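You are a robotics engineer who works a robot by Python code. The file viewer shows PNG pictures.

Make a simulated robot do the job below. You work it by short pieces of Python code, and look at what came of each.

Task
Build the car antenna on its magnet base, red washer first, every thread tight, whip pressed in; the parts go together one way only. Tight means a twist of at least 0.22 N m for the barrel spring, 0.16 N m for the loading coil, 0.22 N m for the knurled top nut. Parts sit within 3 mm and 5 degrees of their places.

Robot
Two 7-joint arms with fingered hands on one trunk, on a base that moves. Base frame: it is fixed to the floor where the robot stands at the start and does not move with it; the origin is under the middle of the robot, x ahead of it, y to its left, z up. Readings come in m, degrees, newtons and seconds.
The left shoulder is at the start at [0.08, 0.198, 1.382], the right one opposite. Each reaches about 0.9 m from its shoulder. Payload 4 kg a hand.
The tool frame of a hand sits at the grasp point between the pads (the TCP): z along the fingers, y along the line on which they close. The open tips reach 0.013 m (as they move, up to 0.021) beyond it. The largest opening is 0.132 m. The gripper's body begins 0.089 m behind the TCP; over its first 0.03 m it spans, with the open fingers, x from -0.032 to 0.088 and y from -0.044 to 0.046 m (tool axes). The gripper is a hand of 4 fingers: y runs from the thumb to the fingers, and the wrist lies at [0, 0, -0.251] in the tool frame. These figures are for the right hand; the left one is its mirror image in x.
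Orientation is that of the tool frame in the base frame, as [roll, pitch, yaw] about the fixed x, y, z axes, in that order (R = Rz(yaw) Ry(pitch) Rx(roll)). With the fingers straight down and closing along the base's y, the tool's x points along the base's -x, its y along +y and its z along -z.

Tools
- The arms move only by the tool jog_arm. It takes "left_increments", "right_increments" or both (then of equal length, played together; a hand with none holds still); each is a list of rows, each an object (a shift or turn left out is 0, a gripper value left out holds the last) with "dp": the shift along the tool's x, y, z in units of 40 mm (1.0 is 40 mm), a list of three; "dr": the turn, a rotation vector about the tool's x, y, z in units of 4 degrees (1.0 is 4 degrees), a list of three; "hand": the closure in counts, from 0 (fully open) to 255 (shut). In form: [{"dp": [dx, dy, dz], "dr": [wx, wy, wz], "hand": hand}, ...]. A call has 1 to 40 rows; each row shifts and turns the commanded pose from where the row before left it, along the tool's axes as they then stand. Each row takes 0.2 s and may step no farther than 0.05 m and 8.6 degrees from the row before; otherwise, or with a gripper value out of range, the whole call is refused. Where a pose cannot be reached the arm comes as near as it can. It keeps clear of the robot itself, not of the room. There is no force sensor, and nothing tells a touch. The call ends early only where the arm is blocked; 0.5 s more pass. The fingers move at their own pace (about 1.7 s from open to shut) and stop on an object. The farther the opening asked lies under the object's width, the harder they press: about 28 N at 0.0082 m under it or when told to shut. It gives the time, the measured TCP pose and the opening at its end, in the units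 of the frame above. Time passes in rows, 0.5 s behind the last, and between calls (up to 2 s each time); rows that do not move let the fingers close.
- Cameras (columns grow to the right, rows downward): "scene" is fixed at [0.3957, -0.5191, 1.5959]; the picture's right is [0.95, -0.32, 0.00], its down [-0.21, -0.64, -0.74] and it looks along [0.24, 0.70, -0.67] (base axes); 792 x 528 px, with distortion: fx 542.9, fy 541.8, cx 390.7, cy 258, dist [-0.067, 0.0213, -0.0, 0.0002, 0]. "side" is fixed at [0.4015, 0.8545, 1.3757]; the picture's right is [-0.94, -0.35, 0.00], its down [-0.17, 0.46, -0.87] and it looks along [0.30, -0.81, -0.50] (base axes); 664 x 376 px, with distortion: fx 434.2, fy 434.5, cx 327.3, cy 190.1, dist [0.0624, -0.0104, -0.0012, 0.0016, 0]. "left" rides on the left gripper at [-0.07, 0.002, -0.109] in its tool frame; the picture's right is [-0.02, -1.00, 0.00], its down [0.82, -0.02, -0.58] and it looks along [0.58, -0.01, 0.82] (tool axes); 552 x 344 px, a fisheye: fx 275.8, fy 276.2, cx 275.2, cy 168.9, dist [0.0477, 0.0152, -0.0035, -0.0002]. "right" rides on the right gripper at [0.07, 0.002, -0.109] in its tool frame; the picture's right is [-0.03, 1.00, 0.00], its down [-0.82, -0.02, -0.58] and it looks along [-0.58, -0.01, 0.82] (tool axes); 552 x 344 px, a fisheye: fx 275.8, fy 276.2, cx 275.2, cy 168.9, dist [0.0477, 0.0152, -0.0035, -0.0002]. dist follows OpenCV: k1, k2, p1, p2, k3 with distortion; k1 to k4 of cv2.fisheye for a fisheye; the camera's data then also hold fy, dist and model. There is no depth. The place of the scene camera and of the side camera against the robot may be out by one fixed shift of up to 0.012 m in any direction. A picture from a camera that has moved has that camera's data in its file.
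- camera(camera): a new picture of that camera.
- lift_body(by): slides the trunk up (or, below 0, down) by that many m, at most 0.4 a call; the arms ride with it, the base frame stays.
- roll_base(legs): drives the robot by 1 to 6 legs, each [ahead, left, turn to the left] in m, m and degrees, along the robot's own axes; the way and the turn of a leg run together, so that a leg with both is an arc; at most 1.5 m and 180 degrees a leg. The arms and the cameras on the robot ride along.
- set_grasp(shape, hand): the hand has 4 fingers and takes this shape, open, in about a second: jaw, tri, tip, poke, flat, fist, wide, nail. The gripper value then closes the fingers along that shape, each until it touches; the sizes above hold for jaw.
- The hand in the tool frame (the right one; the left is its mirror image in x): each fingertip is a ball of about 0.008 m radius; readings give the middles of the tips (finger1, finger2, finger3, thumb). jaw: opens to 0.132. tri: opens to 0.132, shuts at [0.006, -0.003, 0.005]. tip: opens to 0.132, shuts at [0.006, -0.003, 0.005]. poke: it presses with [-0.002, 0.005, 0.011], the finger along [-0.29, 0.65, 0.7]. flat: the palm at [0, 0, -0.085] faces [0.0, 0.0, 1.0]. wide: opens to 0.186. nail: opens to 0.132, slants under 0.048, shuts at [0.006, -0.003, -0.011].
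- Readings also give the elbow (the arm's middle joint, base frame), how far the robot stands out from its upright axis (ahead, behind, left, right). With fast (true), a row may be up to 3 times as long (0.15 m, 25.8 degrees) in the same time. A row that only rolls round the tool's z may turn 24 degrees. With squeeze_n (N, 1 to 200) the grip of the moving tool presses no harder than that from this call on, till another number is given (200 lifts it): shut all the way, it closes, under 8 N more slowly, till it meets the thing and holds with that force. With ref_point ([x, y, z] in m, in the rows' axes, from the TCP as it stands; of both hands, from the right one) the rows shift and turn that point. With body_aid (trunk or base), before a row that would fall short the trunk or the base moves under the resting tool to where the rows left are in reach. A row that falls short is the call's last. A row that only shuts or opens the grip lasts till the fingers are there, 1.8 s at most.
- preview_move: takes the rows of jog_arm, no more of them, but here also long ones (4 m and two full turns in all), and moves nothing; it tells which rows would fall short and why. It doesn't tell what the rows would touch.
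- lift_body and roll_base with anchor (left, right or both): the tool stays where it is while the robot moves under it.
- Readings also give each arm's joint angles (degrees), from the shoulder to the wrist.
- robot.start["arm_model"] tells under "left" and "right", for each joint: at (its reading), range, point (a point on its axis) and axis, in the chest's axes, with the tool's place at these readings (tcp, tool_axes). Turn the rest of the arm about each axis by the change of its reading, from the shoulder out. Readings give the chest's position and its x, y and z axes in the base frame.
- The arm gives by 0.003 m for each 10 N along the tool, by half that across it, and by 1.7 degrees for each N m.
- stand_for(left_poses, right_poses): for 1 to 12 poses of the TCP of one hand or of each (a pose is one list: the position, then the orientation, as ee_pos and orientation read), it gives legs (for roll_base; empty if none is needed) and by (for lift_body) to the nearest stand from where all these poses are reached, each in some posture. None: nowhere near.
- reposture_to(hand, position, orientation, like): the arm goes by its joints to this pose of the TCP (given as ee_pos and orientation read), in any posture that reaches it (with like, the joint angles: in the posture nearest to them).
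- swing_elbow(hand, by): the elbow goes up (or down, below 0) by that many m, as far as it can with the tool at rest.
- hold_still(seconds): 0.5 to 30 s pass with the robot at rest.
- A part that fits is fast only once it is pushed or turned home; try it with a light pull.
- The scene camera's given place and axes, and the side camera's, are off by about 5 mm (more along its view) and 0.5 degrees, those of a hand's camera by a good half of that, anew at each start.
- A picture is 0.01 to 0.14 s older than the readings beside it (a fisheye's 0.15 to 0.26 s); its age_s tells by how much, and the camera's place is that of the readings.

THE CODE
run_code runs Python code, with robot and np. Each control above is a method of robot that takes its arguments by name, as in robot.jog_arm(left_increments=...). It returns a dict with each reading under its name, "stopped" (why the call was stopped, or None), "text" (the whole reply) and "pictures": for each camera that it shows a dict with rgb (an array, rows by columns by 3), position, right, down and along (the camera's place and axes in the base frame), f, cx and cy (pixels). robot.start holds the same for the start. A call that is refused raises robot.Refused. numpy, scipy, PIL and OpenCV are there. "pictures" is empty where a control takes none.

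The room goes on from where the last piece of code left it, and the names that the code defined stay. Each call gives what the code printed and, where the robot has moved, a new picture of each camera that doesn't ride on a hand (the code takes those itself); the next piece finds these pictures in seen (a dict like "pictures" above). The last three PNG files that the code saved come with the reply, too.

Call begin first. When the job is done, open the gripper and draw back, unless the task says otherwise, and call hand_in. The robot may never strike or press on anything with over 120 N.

Request:
begin()

```text
The code runs in /workdir/runs/start0.
time_s: 0.0
left_ee_pos: [0.3458, 0.3728, 0.9867]
left_orientation: [179.9, 0.1, 180.0]
left_width: 0.1322
left_shape: jaw
left_fingertips: [[-0.0177, 0.074, 0.0052], [0.0177, 0.0738, 0.0051], [0.0181, -0.0738, 0.0059], [-0.0181, -0.0735, 0.0047]]
left_joint angles: [33.3, -40.9, 79.8, 75.2, 62.9, -151.4, 119.6]
left_elbow: [0.0983, 0.2104, 1.1455]
right_ee_pos: [0.3865, -0.0406, 0.9874]
right_orientation: [-180.0, 0.0, 179.9]
right_width: 0.1317
right_shape: jaw
right_fingertips: [[0.0177, 0.0739, 0.005], [-0.0181, 0.0744, 0.0048], [-0.0178, -0.0747, 0.0049], [0.0184, -0.074, 0.0058]]
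right_joint angles: [-27.2, -27.6, 67.5, 78.2, 105.8, 163.9, 43.0]
right_elbow: [0.1307, -0.1694, 1.1277]
trunk travel left (down, up): [-0.791, 0.049]
robot x, y, heading: [0.0002, 0.0007, -0.3]
stands out: [0.448, 0.275, 0.456, 0.309]
chest position: [0.0015, 0.0013, 1.3824]
chest axes: [[1.0, 0.0, -0.0012], [0.0, 1.0, -0.0006], [0.0012, 0.0006, 1.0]]
at 0 s; pictures: scene, side
```

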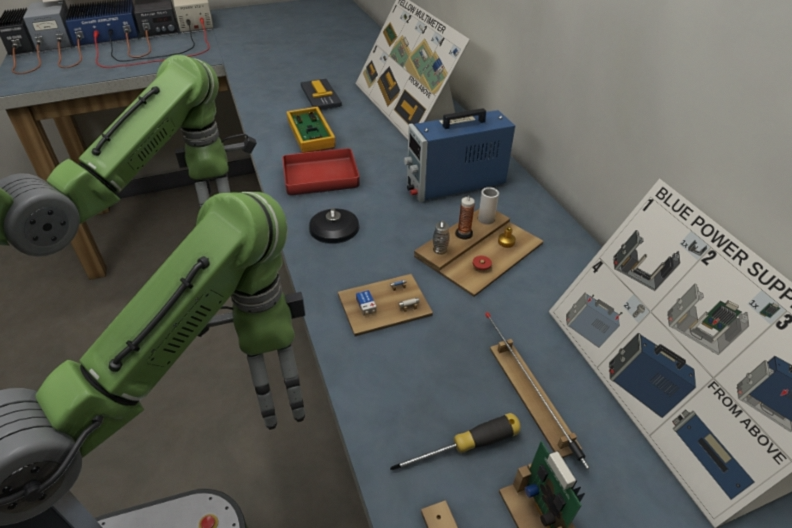

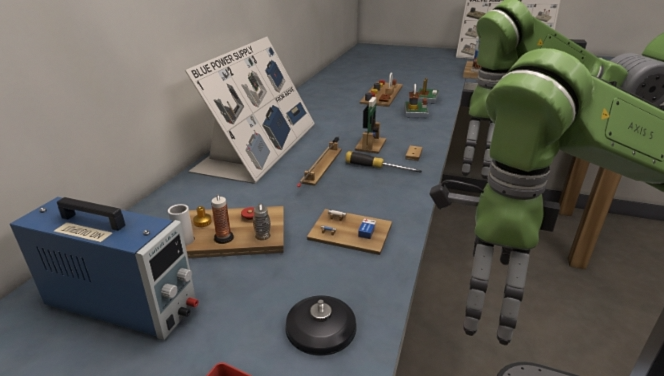

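```python
import cv2, json
from PIL import Image
s=robot.start
print(s.keys())
for k,v in s['pictures'].items():
    print(k,{a:b for a,b in v.items() if a!='rgb'})
print(s['arm_model'])
def crop(rgb,box,sc,name):
    im=Image.fromarray(rgb).crop(box); im=im.resize((int(im.width*sc),int(im.height*sc)),Image.BICUBIC); im.save(name)
crop(s['pictures']['scene']['rgb'],(290,160,570,350),4,'a.png')
crop(s['pictures']['side']['rgb'],(140,170,420,376),4,'b.png')
crop(s['pictures']['scene']['rgb'],(440,290,640,490),4,'c.png')
```

```text
dict_keys(['stopped', 'text', 'time_s', 'left_ee_pos', 'left_orientation', 'left_width', 'left_shape', 'left_fingertips', 'left_joint angles', 'left_elbow', 'right_ee_pos', 'right_orientation', 'right_width', 'right_shape', 'right_fingertips', 'right_joint angles', 'right_elbow', 'trunk travel left (down, up)', 'robot x, y, heading', 'stands out', 'chest position', 'chest axes', 'pictures', 'arm_model'])
scene {'position': array([ 0.3957, -0.5191,  1.5959]), 'right': array([ 0.9476, -0.3194,  0.    ]), 'down': array([-0.2147, -0.6368, -0.7406]), 'along': array([ 0.2366,  0.7018, -0.672 ]), 'f': 542.9, 'cx': 390.7, 'cy': 258.0, 'fy': 541.8, 'dist': array([-0.067 ,  0.0213, -0.    ,  0.0002,  0.    ]), 'model': 'radial', 'age_s': 0.034}
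right {'position': array([ 0.3169, -0.0378,  1.0968]), 'right': array([2.500e-02, 9.997e-01, 8.000e-04]), 'down': array([ 0.8153, -0.0208,  0.5787]), 'along': array([ 0.5785, -0.0138, -0.8155]), 'f': 275.8, 'cx': 275.2, 'cy': 168.9, 'fy': 276.2, 'dist': array([ 0.0477,  0.0152, -0.0035, -0.0002]), 'model': 'fisheye', 'age_s': 0.195}
left {'position': array([0.4152, 0.3726, 1.0962]), 'right': array([ 0.0242, -0.9997, -0.0012]), 'down': array([-0.8155, -0.0205,  0.5784]), 'along': array([-0.5782, -0.0131, -0.8158]), 'f': 275.8, 'cx': 275.2, 'cy': 168.9, 'fy': 276.2, 'dist': array([ 0.0477,  0.0152, -0.0035, -0.0002]), 'model': 'fisheye', 'age_s': 0.162}
side {'position': array([0.4015, 0.8545, 1.3757]), 'right': array([-0.9372, -0.3489,  0.    ]), 'down': array([-0.1729,  0.4645, -0.8685]), 'along': array([ 0.303 , -0.8139, -0.4957]), 'f': 434.2, 'cx': 327.3, 'cy': 190.1, 'fy': 434.5, 'dist': array([ 0.0624, -0.0104, -0.0012,  0.0016,  0.    ]), 'model': 'radial', 'age_s': 0.012}
{'left': {'at': [33.32, -40.86, 79.8, 75.25, 62.94, -151.41, 119.63], 'range': [[-107.0, 107.0], [-66.0, 124.0], [-26.0, 95.0], [2.0, 147.0], [-164.0, 164.0], [-164.0, 164.0], [-172.0, 172.0]], 'point': [[0.0783, 0.1967, 0.1004], [0.0784, 0.1967, 0.0003], [-0.0133, 0.1364, -0.1268], [0.0985, 0.2099, -0.2346], [0.1852, 0.2669, -0.2274], [0.3433, 0.3708, -0.1421], [0.3434, 0.371, -0.2121]], 'axis': [[-0.0012, -0.0006, 1.0], [0.5493, -0.8356, 0.0001], [0.5493, -0.8356, 0.0001], [0.5493, -0.8356, 0.0001], [-0.7618, -0.5008, -0.4108], [-0.4294, -0.7536, 0.4976], [-0.0019, -0.0023, 1.0]], 'slides': [False, False, False, False, False, False, False], 'tcp': [0.3437, 0.3714, -0.3935], 'tool_axes': [[-1.0, 0.0006, -0.0019], [0.0006, 1.0, 0.0023], [0.0019, 0.0023, -1.0]]}, 'right': {'at': [-27.2, -27.64, 67.47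, 78.24, 105.83, 163.86, 43.02], 'range': [[-107.0, 107.0], [-66.0, 124.0], [-26.0, 95.0], [2.0, 147.0], [-164.0, 164.0], [-164.0, 164.0], [-172.0, 172.0]], 'point': [[0.0783, -0.1984, 0.1002], [0.0784, -0.1983, 0.0001], [0.0093, -0.2339, -0.1488], [0.1297, -0.172, -0.2545], [0.2214, -0.1249, -0.2402], [0.3841, -0.0413, -0.1424], [0.3842, -0.0412, -0.2124]], 'axis': [[0.0012, 0.0006, -1.0], [0.457, -0.8895, 0.0], [0.457, -0.8895, 0.0], [0.457, -0.8895, 0.0], [0.7843, 0.403, 0.4716], [0.6338, 0.5913, -0.4987], [0.0015, 0.0009, -1.0]], 'slides': [False, False, False, False, False, False, False], 'tcp': [0.3845, -0.041, -0.3937], 'tool_axes': [[-1.0, 0.0, -0.0015], [0.0, 1.0, 0.0009], [0.0015, 0.0009, -1.0]]}}
at 0 s; pictures: a.png, b.png, c.png
```

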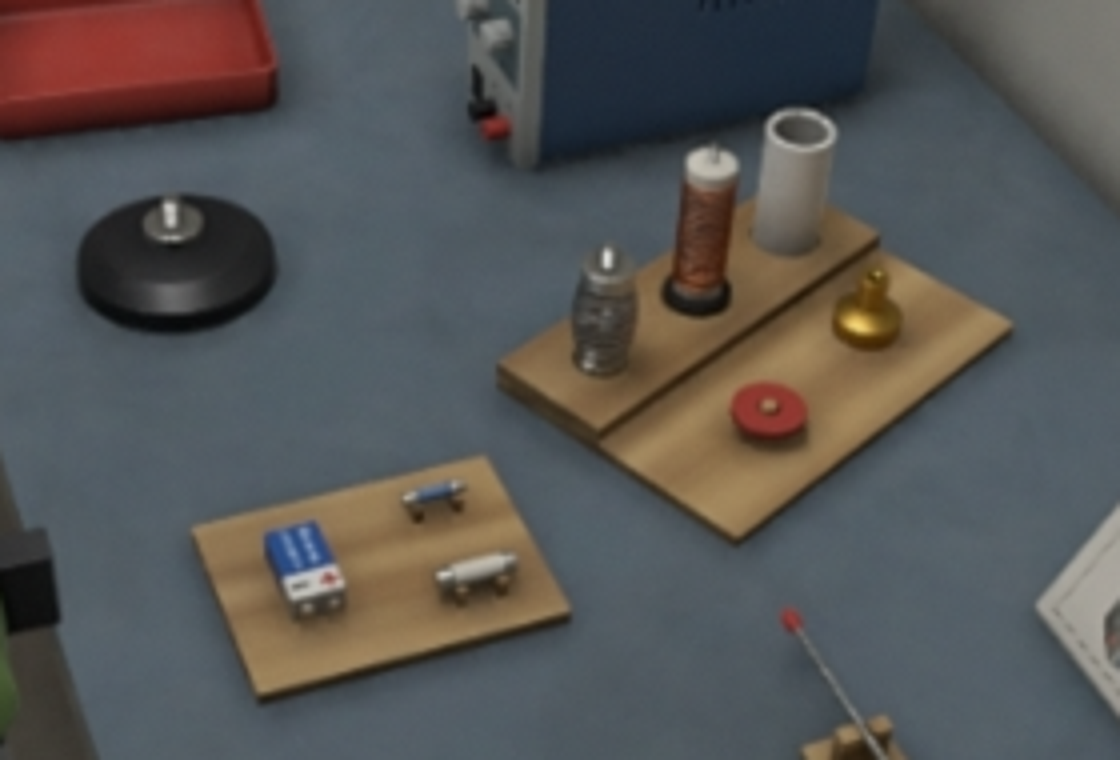

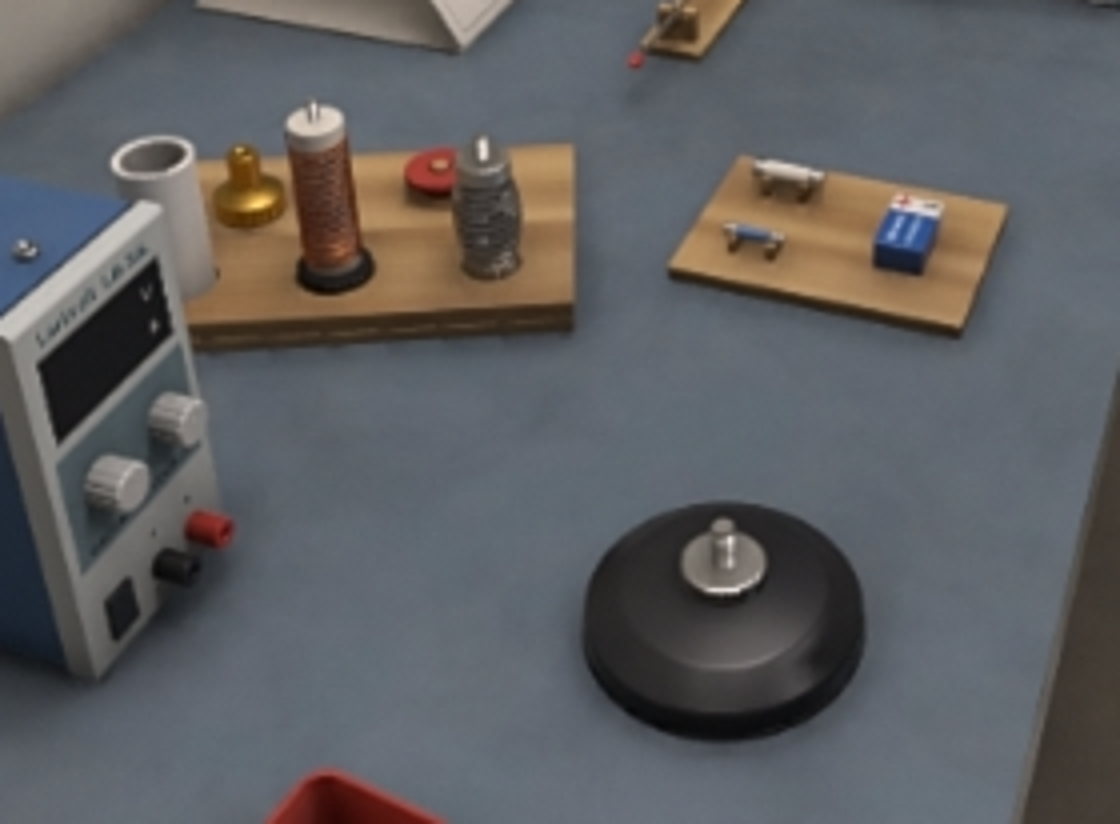

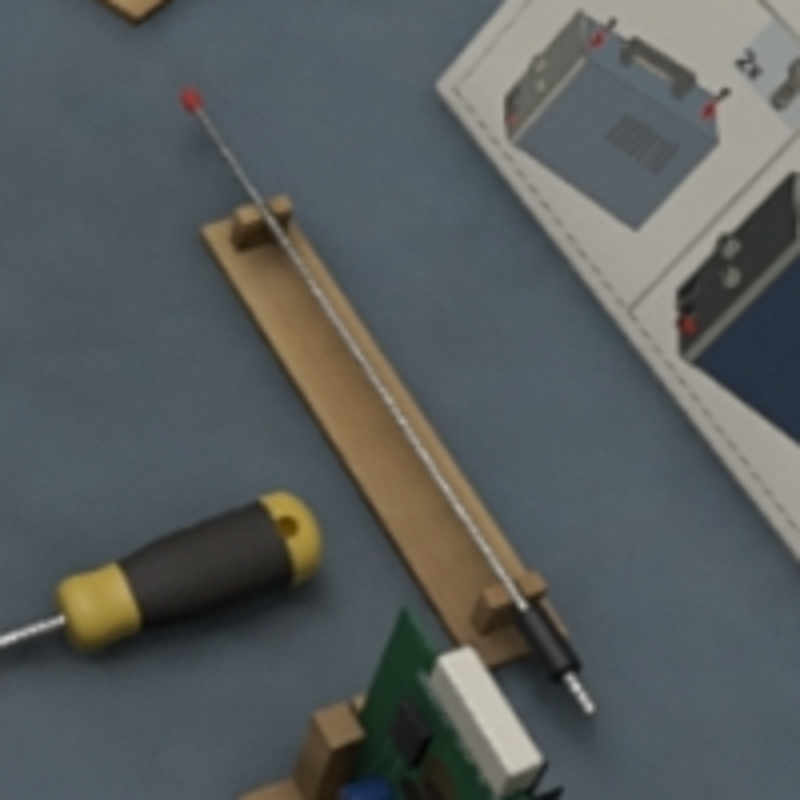

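```python
from scipy.spatial.transform import Rotation as Rot
from scipy.optimize import least_squares
np.set_printoptions(precision=4,suppress=True,linewidth=150)
def KD(p):
    return np.array([[p['f'],0,p['cx']],[0,p['fy'],p['cy']],[0,0,1.]]),np.array(p['dist'],float)
def CR(p):
    R=np.array([p['right'],p['down'],p['along']],float).T
    u,_,vt=np.linalg.svd(R); return u@vt
def ray(p,uv):
    K,D=KD(p); a=np.array(uv,float).reshape(1,1,2)
    n=(cv2.fisheye.undistortPoints(a,K,D) if p['model']=='fisheye' else cv2.undistortPoints(a,K,D)).ravel()
    d=CR(p)@np.array([n[0],n[1],1]); return np.array(p['position'],float),d/np.linalg.norm(d)
def proj(p,P):
    K,D=KD(p); P=np.array(P,float).reshape(-1,3); c=(P-p['position'])@CR(p)
    if p['model']=='fisheye':
        uv,_=cv2.fisheye.projectPoints(c.reshape(-1,1,3),np.zeros(3),np.zeros(3),K,D)
    else: uv,_=cv2.projectPoints(c.reshape(-1,1,3),np.zeros(3),np.zeros(3),K,D)
    return uv.reshape(-1,2)
def tri(*obs):
    A=np.zeros((3,3));b=np.zeros(3);rs=[]
    for p,uv in obs:
        o,d=ray(p,uv);M=np.eye(3)-np.outer(d,d);A+=M;b+=M@o;rs.append((o,M))
    X=np.linalg.solve(A,b); return X,[round(float(np.linalg.norm(M@(X-o))),4) for o,M in rs]
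def onz(p,uv,z):
    o,d=ray(p,uv); return o+d*(z-o[2])/d[2]
S0=s['pictures']['scene'];D0=s['pictures']['side']
a=lambda u,v:(290+u/4-.5,160+v/4-.5)
b=lambda u,v:(140+u/4-.5,170+v/4-.5)
c=lambda u,v:(440+u/4-.5,290+v/4-.5)
for n,x,y in [('stud top',a(170,201),b(723,525)),('spring top',a(608,247),b(483,140)),('coil top',a(714,148),b(313,102)),('sleeve top',a(801,129),b(154,156)),('nut top',a(875,273),b(242,151)),('washer peg',a(770,405),b(440,165)),('whip tip',a(792,620),b(636,61)),('board corner',a(484,458),b(669,269)),('board corner2',a(192,527),b(963,330)),('rack',a(498,369),b(576,305)),('rack2',a(738,538),b(575,146))]:
    print(n,*tri((S0,x),(D0,y)))
print(tri((S0,c(592,712)),(D0,(338,138))))
Image.fromarray(s['pictures']['right']['rgb']).resize((1104,688)).save('a.png')
Image.fromarray(s['pictures']['left']['rgb']).resize((1104,688)).save('b.png')
```

```text
stud top [0.5779 0.3962 0.8987] [0.0059, 0.0059]
spring top [0.761  0.2398 0.9399] [0.0059, 0.0059]
coil top [0.8302 0.2714 0.9631] [0.0066, 0.0066]
sleeve top [0.8981 0.3044 0.9378] [0.0068, 0.0068]
nut top [0.9094 0.2295 0.8945] [0.0067, 0.0067]
washer peg [0.8263 0.1754 0.8725] [0.0066, 0.0066]
whip tip [0.7715 0.0392 0.8762] [0.0067, 0.0067]
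board corner [0.6842 0.1987 0.8569] [0.0061, 0.0061]
board corner2 [0.5343 0.1953 0.8584] [0.0044, 0.0044]
rack [0.7107 0.2511 0.8643] [0.0061, 0.0061]
rack2 [0.7794 0.1093 0.8569] [0.006, 0.006]
(array([ 0.7797, -0.2672,  0.8725]), [0.0065, 0.0065])
at 0 s; pictures: a.png, b.png
```

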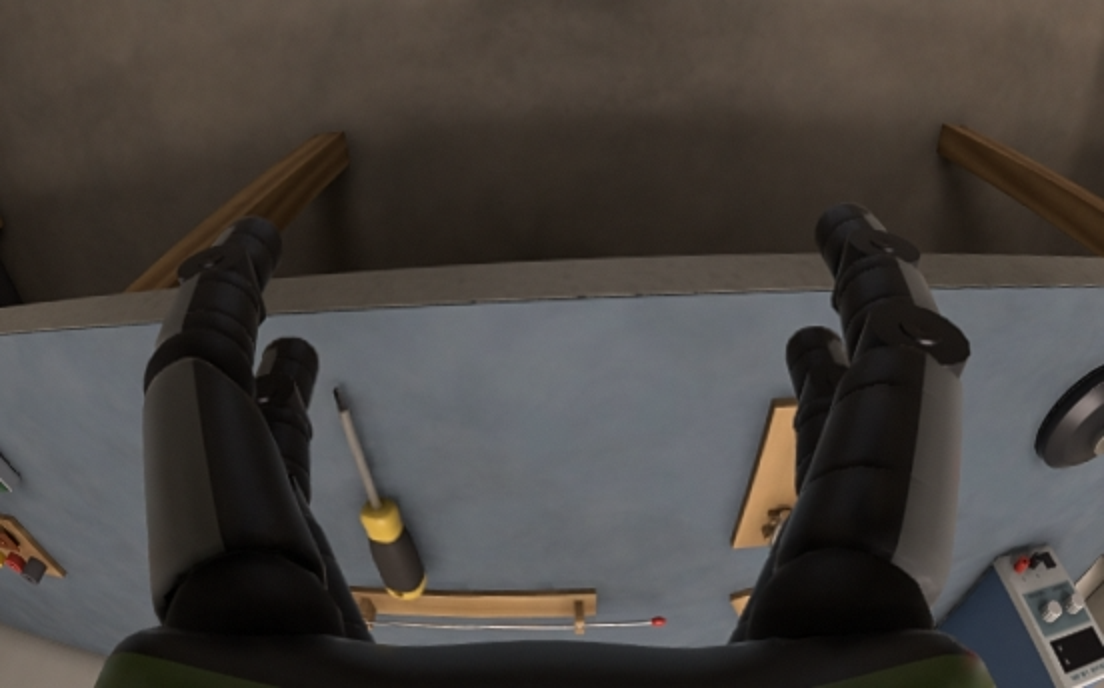

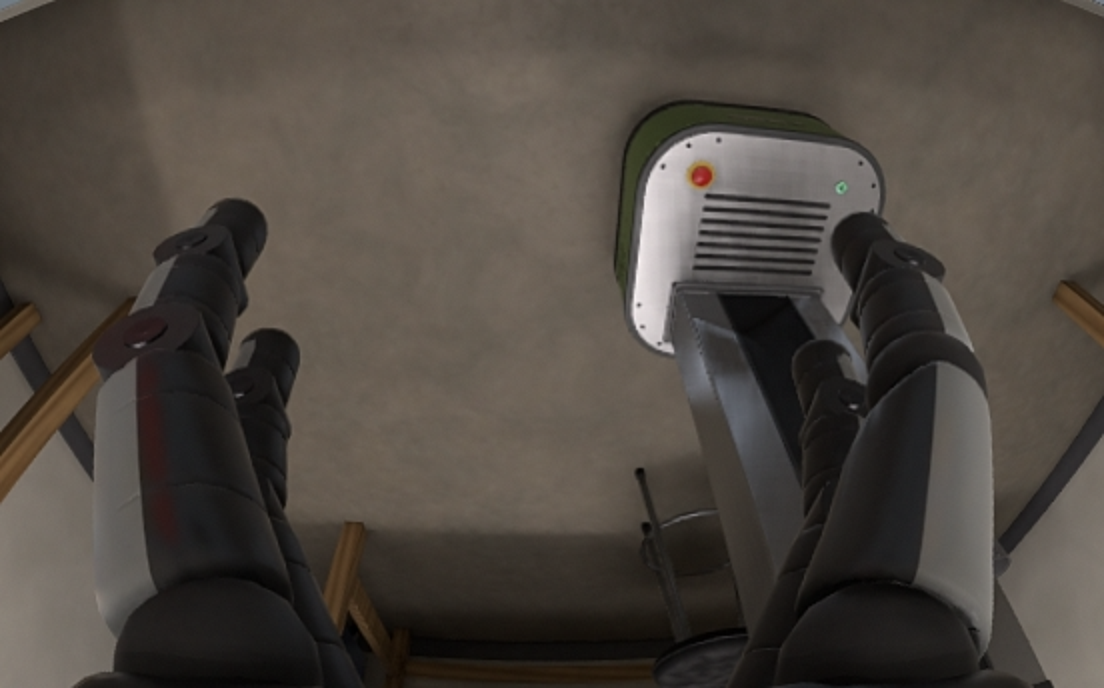

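```python
for sh in ['tri','tip','jaw']:
    r=robot.set_grasp(shape=sh,hand='right')
    print(sh,r['right_width'],r['right_fingertips'])
    for h in [100,160,190,210,230,255]:
        r=robot.jog_arm(right_increments=[{'hand':h}])
        print(h,r['right_width'],r['right_fingertips'],r['time_s'])
        if h==210:
            p=robot.camera(camera='right')['pictures']['right']
            Image.fromarray(p['rgb']).resize((1104,688)).save(sh+'.png')
print(r['text'])
```

```text
tri 0.1317 [[0.0177, 0.0739, 0.005], [-0.0181, 0.0744, 0.0048], [-0.0178, -0.0747, 0.0049], [0.0184, -0.074, 0.0058]]
100 0.0786 [[0.0188, 0.0482, 0.0044], [-0.0177, 0.0481, 0.0058], [-0.0173, -0.0475, 0.006], [0.0174, -0.048, 0.0051]] 3.6
160 0.0454 [[0.0183, 0.0296, 0.0042], [-0.0181, 0.0303, 0.0054], [-0.0182, -0.03, 0.0056], [0.0188, -0.0312, 0.0049]] 4.7
190 0.0332 [[0.018, 0.0231, 0.0049], [-0.0181, 0.0237, 0.0045], [-0.0184, -0.0248, 0.0052], [0.0181, -0.0252, 0.0046]] 5.8
210 0.0224 [[0.0182, 0.0179, 0.0051], [-0.0178, 0.0184, 0.0048], [-0.0184, -0.0171, 0.0048], [0.0183, -0.0199, 0.0054]] 6.7
230 0.0116 [[0.0182, 0.0091, 0.0039], [-0.0183, 0.0084, 0.004], [-0.0185, -0.0088, 0.004], [0.0182, -0.0121, 0.0044]] 7.8
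255 0.0 [[0.0177, 0.005, 0.0053], [-0.0181, 0.0041, 0.0049], [-0.0172, -0.0046, 0.0052], [0.0186, -0.005, 0.0039]] 8.8
tip 0.1212 [[0.017, 0.0661, 0.0081], [-0.0185, 0.0693, 0.0062], [-0.018, -0.0695, 0.0066], [0.0179, -0.0686, 0.0071]]
100 0.0748 [[0.0177, 0.0432, 0.0055], [-0.018, 0.0424, 0.0052], [-0.0176, -0.0433, 0.0048], [0.0178, -0.0464, 0.0051]] 11.4
160 0.0442 [[0.0185, 0.0259, 0.0039], [-0.0184, 0.026, 0.0034], [-0.0188, -0.0257, 0.0042], [0.0184, -0.029, 0.0045]] 12.4
190 0.0296 [[0.0177, 0.0192, 0.0042], [-0.0185, 0.0189, 0.004], [-0.018, -0.0188, 0.0035], [0.0182, -0.0214, 0.004]] 13.4
210 0.0218 [[0.0182, 0.0188, 0.0045], [-0.0178, 0.0189, 0.0051], [-0.0184, -0.0187, 0.0047], [0.0182, -0.0199, 0.0052]] 14.5
230 0.0123 [[0.0178, 0.0095, 0.0043], [-0.0183, 0.01, 0.0048], [-0.0174, -0.0105, 0.0043], [0.0177, -0.0123, 0.0043]] 15.4
255 0.0001 [[0.0177, 0.005, 0.004], [-0.018, 0.0043, 0.0041], [-0.0176, -0.0049, 0.0041], [0.0186, -0.0051, 0.0047]] 16.5
jaw 0.1214 [[0.0181, 0.0662, 0.0092], [-0.0178, 0.0668, 0.0078], [-0.0184, -0.0668, 0.0083], [0.0179, -0.0682, 0.0078]]
100 0.081 [[0.0185, 0.0489, 0.0051], [-0.0173, 0.048, 0.0057], [-0.0179, -0.0488, 0.0041], [0.0182, -0.0487, 0.0052]] 19.2
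160 0.0486 [[0.0178, 0.0312, 0.0055], [-0.018, 0.0317, 0.0044], [-0.0184, -0.0321, 0.0048], [0.0179, -0.0322, 0.0053]] 20.5
190 0.0328 [[0.0185, 0.0246, 0.0048], [-0.018, 0.0248, 0.0061], [-0.018, -0.0249, 0.0052], [0.0172, -0.024, 0.0045]] 21.7
210 0.0234 [[0.0177, 0.0182, 0.0048], [-0.018, 0.0181, 0.0054], [-0.018, -0.0185, 0.0045], [0.0177, -0.0178, 0.0043]] 22.4
230 0.0112 [[0.0178, 0.0116, 0.0054], [-0.018, 0.0118, 0.005], [-0.0181, -0.0116, 0.0046], [0.0174, -0.0129, 0.0052]] 23.5
255 0.0 [[0.0178, 0.0049, 0.0039], [-0.0183, 0.005, 0.0047], [-0.0185, -0.004, 0.0039], [0.0179, -0.0048, 0.0042]] 24.6
time_s: 24.6
left_ee_pos: [0.3457, 0.3727, 0.9869]
left_orientation: [180.0, 0.0, 180.0]
left_width: 0.1322
left_shape: jaw
left_fingertips: [[-0.0177, 0.074, 0.0052], [0.0177, 0.0738, 0.0051], [0.0181, -0.0738, 0.0059], [-0.0181, -0.0735, 0.0047]]
left_joint angles: [33.3, -40.9, 80.0, 75.1, 63.0, -151.5, 119.7]
left_elbow: [0.0983, 0.2104, 1.1455]
right_ee_pos: [0.3852, -0.0413, 0.9866]
right_orientation: [-180.0, -0.1, 179.9]
right_width: 0.0
right_shape: jaw
right_fingertips: [[0.0178, 0.0049, 0.0039], [-0.0183, 0.005, 0.0047], [-0.0185, -0.004, 0.0039], [0.0179, -0.0048, 0.0042]]
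right_joint angles: [-27.2, -28.1, 68.0, 78.1, 105.6, 164.1, 42.8]
right_elbow: [0.1276, -0.1723, 1.1276]
right joints allow a turn about the tool's z of: [130.0, -230.0]
trunk travel left (down, up): [-0.791, 0.049]
robot x, y, heading: [0.0002, 0.0007, -0.3]
stands out: [0.447, 0.275, 0.456, 0.31]
chest position: [0.0015, 0.0013, 1.3824]
chest axes: [[1.0, 0.0, -0.0012], [0.0, 1.0, -0.0006], [0.0012, 0.0006, 1.0]]
at 25 s; pictures: scene, side, tri.png, tip.png, jaw.png
```

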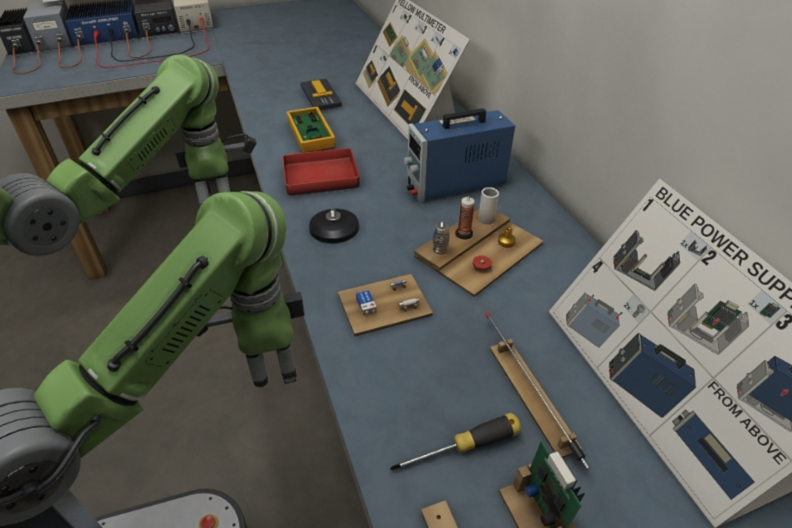

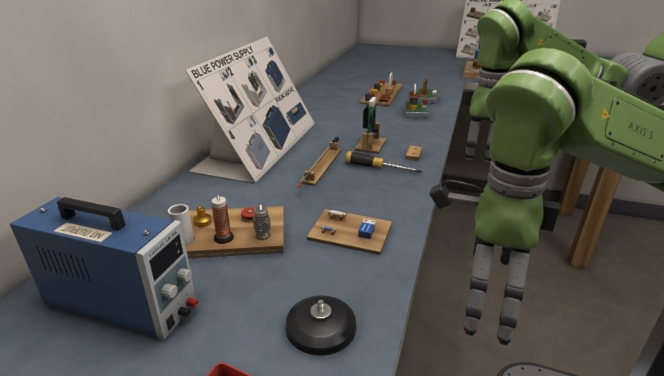

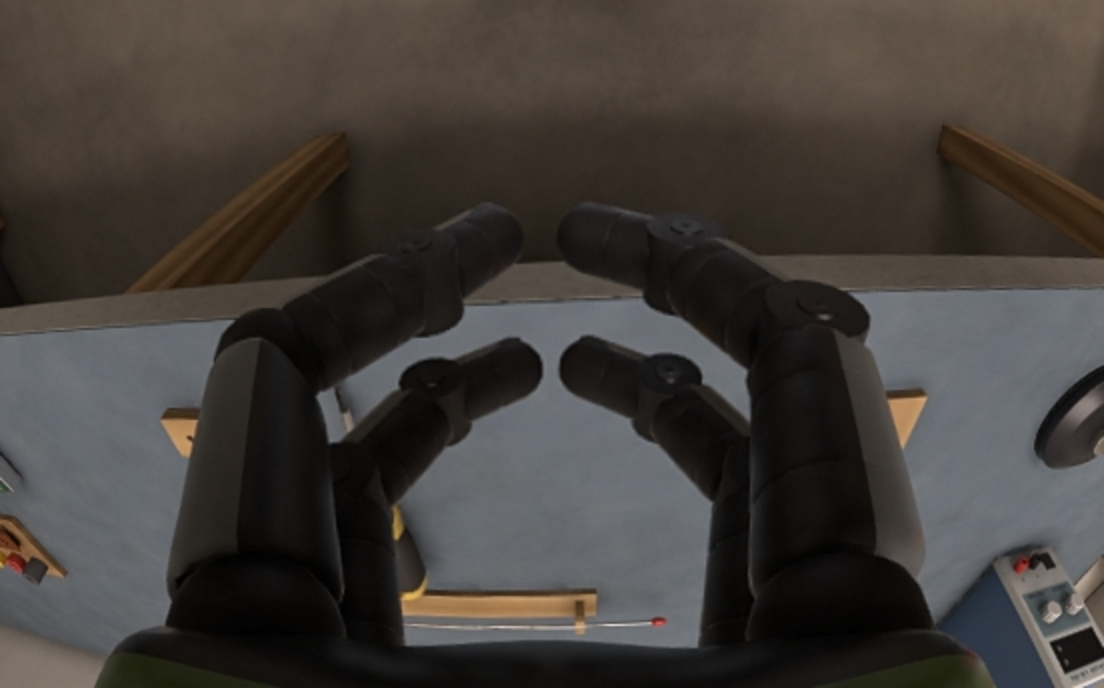

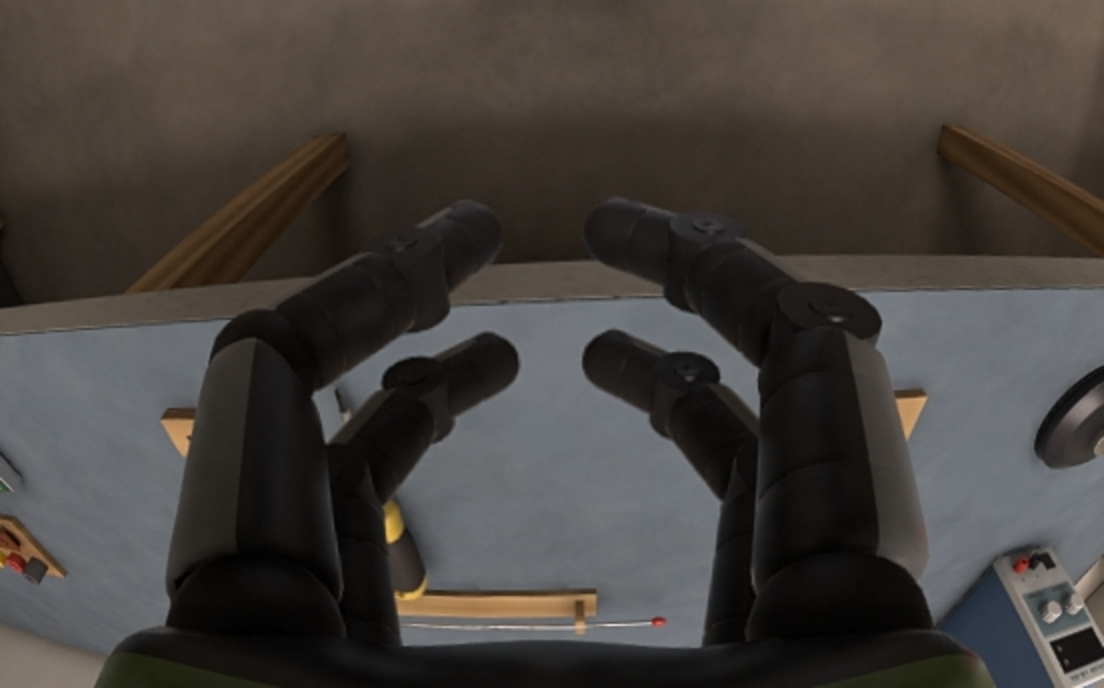

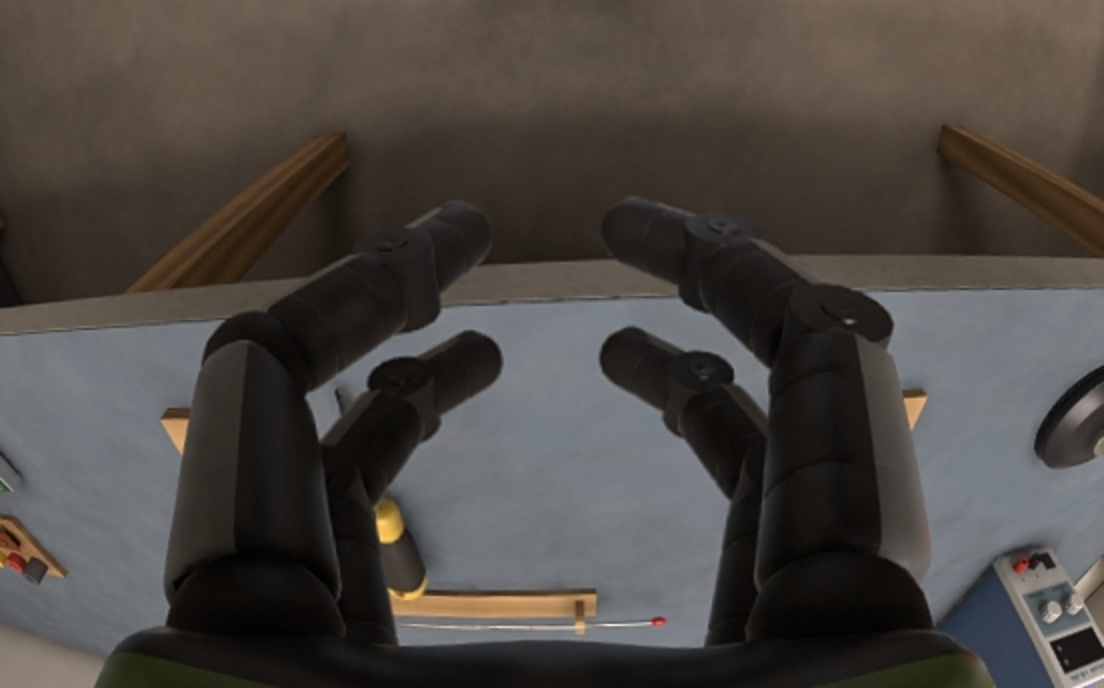

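```python
AM=s['arm_model']
def rv(a,t): 
    a=np.array(a,float);return Rot.from_rotvec(a/np.linalg.norm(a)*np.radians(t)).as_matrix()
def eul(o): return Rot.from_euler('xyz',o,degrees=True).as_matrix()
def toeul(R): return Rot.from_matrix(R).as_euler('xyz',degrees=True)
def fk(h,q,pts=False):
    m=AM[h];R=np.eye(3);t=np.zeros(3);P=[]
    for i in range(7):
        p=np.array(m['point'][i]);P.append(R@p+t)
        Ri=rv(m['axis'][i],q[i]-m['at'][i]);t=t+R@(p-Ri@p);R=R@Ri
    T=np.array(m['tool_axes']).T
    u,_,vt=np.linalg.svd(T);T=u@vt
    if pts: return R@np.array(m['tcp'])+t,R@T,np.array(P)
    return R@np.array(m['tcp'])+t,R@T
def ik(h,p,R,q0,chest,yaw=0,w=0.0005):
    Rc=rv([0,0,1],yaw);pl=Rc.T@(np.array(p)-chest);Rl=Rc.T@R
    rg=np.array(AM[h]['range']);mid=rg.mean(1);hw=(rg[:,1]-rg[:,0])/2
    def f(q):
        a,b=fk(h,q);return np.r_[a-pl,0.2*Rot.from_matrix(b@Rl.T).as_rotvec(),w*((q-mid)/hw)**3]
    o=least_squares(f,np.clip(q0,rg[:,0]+.1,rg[:,1]-.1),bounds=(rg[:,0],rg[:,1]),max_nfev=60)
    return o.x,np.linalg.norm(o.fun[:6])
print(fk('right',r['right_joint angles'])[0]+r['chest position'],r['right_ee_pos'])
pr=s['pictures']['right'];pl=s['pictures']['left']
print('legs',onz(pr,(170,68),0),onz(pr,(473,65),0))
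print('edge',onz(pr,(10,166),.85),onz(pr,(275,149),.85),onz(pr,(540,145),.85))
print('base',[onz(pl,uv,.25) for uv in [(345,65),(430,82),(317,160)]])
print('scene edge',onz(S0,(255,190),.85),onz(S0,(368,520),.85))
print('tray',[onz(S0,uv,.88) for uv in [(284,155),(352,149),(359,178),(286,185)]])
print('psu',[onz(S0,uv,.85) for uv in [(422,202),(506,183)]],tri((S0,(424,141)),(D0,(137,255))),tri((S0,(484,110)),(D0,(60,200))))
print('card',onz(S0,(549,312),.85),onz(S0,(722,522),.85),tri((S0,(660,179)),(D0,(185,68))))
```

```text
[ 0.3847 -0.0404  0.9891] [0.3852, -0.0413, 0.9866]
legs [ 0.5736 -0.4781  0.    ] [0.5434 0.8509 0.    ]
edge [ 0.4768 -0.4322  0.85  ] [ 0.4665 -0.0416  0.85  ] [0.461  0.3239 0.85  ]
base [array([0.2165, 0.1515, 0.25  ]), array([ 0.1902, -0.1584,  0.25  ]), array([-0.1404,  0.2054,  0.25  ])]
scene edge [0.4286 0.5928 0.85  ] [ 0.4612 -0.229   0.85  ]
tray [array([0.5177, 0.6773, 0.88  ]), array([0.6863, 0.6497, 0.88  ]), array([0.6667, 0.5178, 0.88  ]), array([0.4985, 0.5447, 0.88  ])]
psu [array([0.7884, 0.4195, 0.85  ]), array([1.0098, 0.4275, 0.85  ])] (array([0.8201, 0.4829, 0.9791]), [0.0109, 0.0109]) (array([0.954 , 0.4722, 1.0378]), [0.0078, 0.0078])
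card [0.8885 0.0249 0.85  ] [ 0.9143 -0.3917  0.85  ] (array([1.0459, 0.0317, 1.1166]), [0.0085, 0.0085])
at 25 s; pictures: none, as the robot has not moved
```

```python
def Rdown(yaw): # yaw = azimuth of tool x (right camera side)
    x=np.array([np.cos(np.radians(yaw)),np.sin(np.radians(yaw)),0]);z=np.array([0,0,-1.]);return np.array([x,np.cross(z,x),z]).T
def Rside(az,tilt,xup):
    a,t=np.radians([az,tilt]);z=np.array([np.cos(a)*np.cos(t),np.sin(a)*np.cos(t),-np.sin(t)])
    u=np.array([np.cos(a)*np.sin(t),np.sin(a)*np.sin(t),np.cos(t)]);x=u*xup
    return np.array([x,np.cross(z,x),z]).T
qr=np.array(s['right_joint angles']);ql=np.array(s['left_joint angles'])
TG={'washer':(.826,.175,.875),'spring':(.761,.24,.92),'sleeve':(.898,.304,.92),'sleeveup':(.898,.304,1.02),'nut':(.909,.23,.875),'asm0':(.578,.396,.89),'asm1':(.578,.396,1.0),'asm2':(.578,.396,1.10),'whip':(.778,-.22,.875)}
for st in [(.2,.25,25,1.38),(.2,.25,25,1.28),(.18,.2,25,1.30)]:
    ch=np.array([st[0],st[1],st[3]]);print(st)
    for n,p in TG.items():
        q,e=ik('right',p,Rdown(180),qr,ch,st[2]);print('  ',n,q.round(0),round(e,4))
    for az in [-30,-10]:
      for q0 in [ql,[0,-30,50,80,0,0,0],[0,-30,50,80,-60,100,0],[0,-30,50,80,60,-100,0]]:
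        q,e=ik('left',(.578,.396,.882),Rside(az,8,-1),np.array(q0,float),ch,st[2]);print('   L',az,q.round(0),round(e,4))
```

```text
(0.2, 0.25, 25, 1.38)
   washer [ 16.  11.  29.  59. 137. 124.  55.] 0.0
   spring [  6. -10.  60.  53. 133. 130.  61.] 0.0
   sleeve [  5.  45.   7.  43. 141. 116.  72.] 0.0
   sleeveup [  5.  39.  29.  37. 130. 134.  60.] 0.0
   nut [ 12.  43.   5.  40. 146. 107.  69.] 0.0
   asm0 [-28. -20.  53.  71. 132. 131.  95.] 0.0
   asm1 [-28. -27.  79.  64. 115. 154.  77.] 0.0
   asm2 [-28. -33.  95.  62. 106. 164.  68.] 0.0272
   whip [ 62.  31.  12.  53. 141. 117.  13.] 0.0
   L -30 [ -6. -25.   7.  88. 113. -57.  -5.] 0.0
   L -30 [ -6. -26.   8.  87. 113. -57.  -5.] 0.0
   L -30 [ -6. -36.  29.  73. -95.  57. 140.] 0.0
   L -30 [ -6. -25.   7.  88. 113. -57.  -5.] 0.0
   L -10 [-31. -21. -12. 102. 164. -16. -67.] 0.0044
   L -10 [-34. -31.   6.  91.  -9.  17.  90.] 0.0
   L -10 [-34. -32.  10.  90.  -9.  17.  90.] 0.0
   L -10 [-31. -22. -12. 102. 164. -16. -67.] 0.0044
(0.2, 0.25, 25, 1.28)
   washer [ 16.   2.  63.  41. 129. 135.  48.] 0.0
   spring [  6. -11.  78.  48. 117. 151.  46.] 0.0
   sleeve [  5.  39.  29.  37. 130. 134.  60.] 0.0
   sleeveup [  5.  43.  45.  25. 120. 148.  50.] 0.0
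   nut [ 12.  36.  24.  43. 133. 129.  56.] 0.0
   asm0 [-28. -27.  77.  65. 117. 152.  79.] 0.0
   asm1 [-28. -33.  95.  62. 106. 164.  68.] 0.0272
   asm2 [-28. -35.  95.  78. 106. 164.  68.] 0.0837
   whip [ 62.  21.  44.  39. 132. 132.   4.] 0.0
   L -30 [ -6. -31.   7. 111.  97. -57.  19.] 0.0
   L -30 [ -6. -31.   9. 110.  97. -57.  18.] 0.0
   L -30 [  -6.  -43.   31.   96. -110.   56.  164.] 0.0
   L -30 [ -6. -32.  10. 109.  97. -57.  18.] 0.0
   L -10 [-34. -36.   6. 115.  25.  -3.  67.] 0.0
   L -10 [-34. -37.   7. 115.  26.  -3.  66.] 0.0
   L -10 [-34. -52.  34.  97. -30.   3. 119.] 0.0
   L -10 [-34. -39.  11. 112.  30.  -3.  61.] 0.0
(0.18, 0.2, 25, 1.3)
   washer [ 11.  12.  50.  41. 133. 130.  57.] 0.0
   spring [  1.  -1.  69.  41. 125. 141.  59.] 0.0
   sleeve [  1.  59.   3.  35. 139. 121.  73.] 0.0
   sleeveup [  1.  59.  17.  33. 126. 140.  60.] 0.0
   nut [  8.  52.   5.  38. 141. 117.  68.] 0.0
   asm0 [-30. -13.  69.  54. 125. 141.  90.] 0.0
   asm1 [-30. -13.  92.  39. 106. 164.  70.] 0.0
   asm2 [-30.  -7.  95.  38. 106. 164.  70.] 0.0543
   whip [ 57.  18.  44.  42. 133. 130.  11.] 0.0
   L -30 [  4. -24.   8. 101. 102. -69.  19.] 0.0
   L -30 [  4. -24.   9. 101. 102. -69.  19.] 0.0
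   L -30 [   4.  -42.   45.   77. -112.   69.  153.] 0.0
   L -30 [  4. -26.  12.  99. 103. -69.  18.] 0.0
   L -10 [-16. -33.   8. 108.  93. -22.   6.] 0.0
   L -10 [-16. -33.   7. 108.  92. -22.   6.] 0.0
   L -10 [-16. -53.  46.  82. -79.  23. 153.] 0.0
   L -10 [-16. -33.   8. 108.  93. -22.   6.] 0.0
at 25 s; pictures: none, as the robot has not moved
```

```python
cmd={};last={}
def note(r):
    global last
    last=r
    if r.get('stopped'): print('STOPPED',r['stopped'])
    return r
def meas(h,r=None):
    r=r or last
    return np.array(r[h+'_ee_pos'],float),eul(r[h+'_orientation'])
def sync(h): cmd[h]=meas(h)
def mkrows(p0,R0,p1,R1,v=0.02,w=6,n=None):
    rvv=Rot.from_matrix(R0.T@R1).as_rotvec()
    if n is None: n=max(1,int(np.ceil(np.linalg.norm(p1-p0)/v-1e-9)),int(np.ceil(np.degrees(np.linalg.norm(rvv))/w-1e-9)))
    rows=[];R=R0
    for i in range(n):
        rows.append({'dp':(R.T@(p1-p0)/n/0.04).tolist(),'dr':(np.degrees(rvv)/n/4).tolist()})
        R=R@Rot.from_rotvec(rvv/n).as_matrix()
    return rows
def apply(h,rows):
    p,R=cmd[h]
    for w in rows:
        p=p+R@np.array(w.get('dp',[0,0,0]))*0.04;R=R@Rot.from_rotvec(np.radians(np.array(w.get('dr',[0,0,0]),float)*4)).as_matrix()
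    cmd[h]=(p,R)
def err(h):
    p,R=meas(h);return (p-cmd[h][0])*1000,np.degrees(Rot.from_matrix(cmd[h][1].T@R).as_rotvec())
def rep(h):
    e=err(h);print(h,'pos',np.array(last[h+'_ee_pos']),'ori',last[h+'_orientation'],'err mm',e[0].round(1),'deg',e[1].round(2),'w',last[h+'_width'],'q',np.array(last[h+'_joint angles']).round(0),'t',last['time_s'])
def jog(h,rows,quiet=False,**kw):
    for i in range(0,len(rows),40):
        r=note(robot.jog_arm(**{h+'_increments':rows[i:i+40]},**kw));apply(h,rows[i:i+40])
        if r.get('stopped'):
            print(r['text']);rep(h);raise RuntimeError('stopped')
    if not quiet: rep(h)
    return r
def move(h,p=None,R=None,hand=None,v=0.02,w=6,quiet=False,**kw):
    p0,R0=cmd[h];p=p0 if p is None else np.array(p,float);R=R0 if R is None else R
    rows=mkrows(p0,R0,p,R,v,w)
    if hand is not None: rows[0]['hand']=hand
    return jog(h,rows,quiet,**kw)
def rel(h,d,**kw): return move(h,cmd[h][0]+np.array(d,float),**kw)
def roll(h,deg,step=15,dz=0,**kw):
    n=max(1,int(np.ceil(abs(deg)/step)));return jog(h,[{'dr':[0,0,deg/n/4],'dp':[0,0,dz/n/0.04]} if dz else {'dr':[0,0,deg/n/4]} for i in range(n)],**kw)
def grip(h,c,**kw): return jog(h,[{'hand':int(c)}],**kw)
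def prev(h,p,R=None):
    p0,R0=cmd[h];R=R0 if R is None else R
    print(robot.preview_move(**{h+'_increments':mkrows(p0,R0,np.array(p,float),R,0.045,8)})['text'])
PICS={}
def cam(c,key=None):
    r=robot.camera(camera=c);p=r['pictures'][c]
    if c in('left','right'): p['tcp']=meas(c);p['cmd']=cmd.get(c)
    if key: PICS[key]=p
    return p
def show(p,name,sc=2,box=None,gain=1):
    a=np.clip(p['rgb'].astype(float)*gain,0,255).astype(np.uint8)
    crop(a,box or (0,0,a.shape[1],a.shape[0]),sc,name)
note(robot.jog_arm(right_increments=[{'hand':0}]))
note(robot.lift_body(by=0.045))
note(robot.roll_base(legs=[[0.10,0.26,0]]));print(last['robot x, y, heading'])
note(robot.roll_base(legs=[[0.116,-0.026,25]]));print(last['text'])
```

```text
[0.1, 0.2611, -0.2]
time_s: 32.0
left_ee_pos: [0.3745, 0.746, 1.0314]
left_orientation: [-179.9, -0.2, -155.2]
left_width: 0.1322
left_shape: jaw
left_fingertips: [[-0.0177, 0.074, 0.0052], [0.0177, 0.0738, 0.0051], [0.0181, -0.0738, 0.0059], [-0.0181, -0.0735, 0.0047]]
left_joint angles: [33.3, -40.9, 80.2, 75.0, 63.3, -151.8, 120.0]
left_elbow: [0.2171, 0.4924, 1.1895]
right_ee_pos: [0.5844, 0.3872, 1.0304]
right_orientation: [-179.9, -0.3, -155.1]
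right_width: 0.1316
right_shape: jaw
right_fingertips: [[0.0168, 0.0733, 0.0052], [-0.018, 0.0731, 0.0049], [-0.0189, -0.073, 0.0043], [0.0179, -0.0741, 0.0056]]
right_joint angles: [-27.1, -28.2, 68.5, 77.8, 105.6, 164.1, 42.8]
right_elbow: [0.4074, 0.1598, 1.1726]
trunk travel left (down, up): [-0.835, 0.005]
robot x, y, heading: [0.2129, 0.2607, 24.9]
stands out: [0.449, 0.275, 0.456, 0.31]
chest position: [0.2207, 0.2628, 1.4241]
chest axes: [[0.907, 0.421, -0.0023], [-0.421, 0.907, -0.0007], [0.0018, 0.0017, 1.0]]
at 32 s; pictures: scene, side
```

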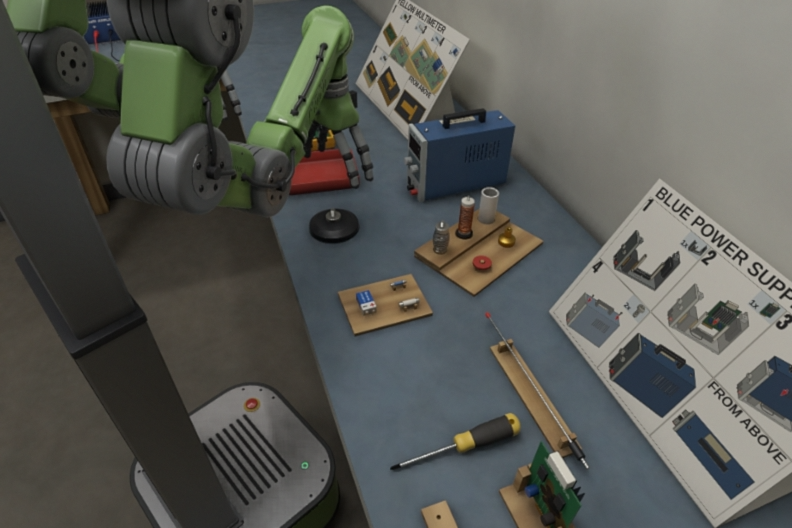

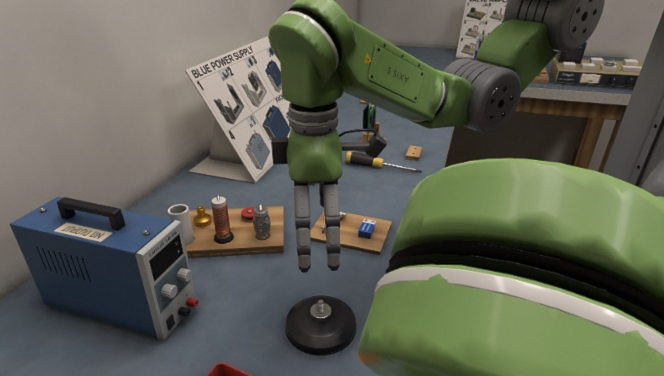

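```python
sync('right');sync('left')
move('right',[0.578,0.396,0.94],Rdown(205))
p=cam('right','b205');show(p,'a.png')
print({k:v for k,v in p.items() if k!='rgb'})
print(last['text'])
```

```text
right pos [0.578  0.3947 0.9412] ori [179.9, -0.1, -155.0] err mm [ 0.  -1.3  1.2] deg [-0.1  0.1  0. ] w 0.1316 q [-29. -20.  44.  84. 127. 139.  65.] t 33.6
{'position': array([0.515 , 0.367 , 1.0497]), 'right': array([-0.3969,  0.9178,  0.0036]), 'down': array([0.7496, 0.3219, 0.5783]), 'along': array([ 0.5296,  0.2322, -0.8158]), 'f': 275.8, 'cx': 275.2, 'cy': 168.9, 'fy': 276.2, 'dist': array([ 0.0477,  0.0152, -0.0035, -0.0002]), 'model': 'fisheye', 'age_s': 0.197, 'tcp': (array([0.578 , 0.3947, 0.9412]), array([[-0.9063, -0.4226, -0.0023],
       [-0.4226,  0.9063,  0.0008],
       [ 0.0017,  0.0017, -1.    ]])), 'cmd': (array([0.578, 0.396, 0.94 ]), array([[-0.9063, -0.4226, -0.    ],
       [-0.4226,  0.9063, -0.    ],
       [ 0.    , -0.    , -1.    ]]))}
time_s: 33.6
left_ee_pos: [0.3732, 0.7435, 1.0313]
left_orientation: [-179.9, -0.1, -155.2]
left_width: 0.1322
left_shape: jaw
left_fingertips: [[-0.0177, 0.074, 0.0052], [0.0177, 0.0738, 0.0051], [0.0181, -0.0738, 0.0059], [-0.0181, -0.0735, 0.0047]]
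left_joint angles: [33.4, -41.0, 80.3, 75.1, 63.3, -151.9, 120.0]
left_elbow: [0.2153, 0.496, 1.1931]
right_ee_pos: [0.578, 0.3947, 0.9412]
right_orientation: [179.9, -0.1, -155.0]
right_width: 0.1316
right_shape: jaw
right_fingertips: [[0.0168, 0.0733, 0.0052], [-0.018, 0.0731, 0.0049], [-0.0189, -0.073, 0.0043], [0.0179, -0.0741, 0.0056]]
right_joint angles: [-28.7, -19.9, 44.2, 84.4, 126.7, 139.3, 65.3]
right_elbow: [0.4009, 0.1519, 1.1277]
right joints allow a turn about the tool's z of: [110.0, -250.0]
trunk travel left (down, up): [-0.835, 0.005]
robot x, y, heading: [0.2129, 0.2607, 24.9]
stands out: [0.441, 0.275, 0.456, 0.3]
chest position: [0.2174, 0.2619, 1.4245]
chest axes: [[0.907, 0.421, -0.0013], [-0.421, 0.907, -0.0007], [0.0009, 0.0012, 1.0]]
at 34 s; pictures: scene, side, a.png
```

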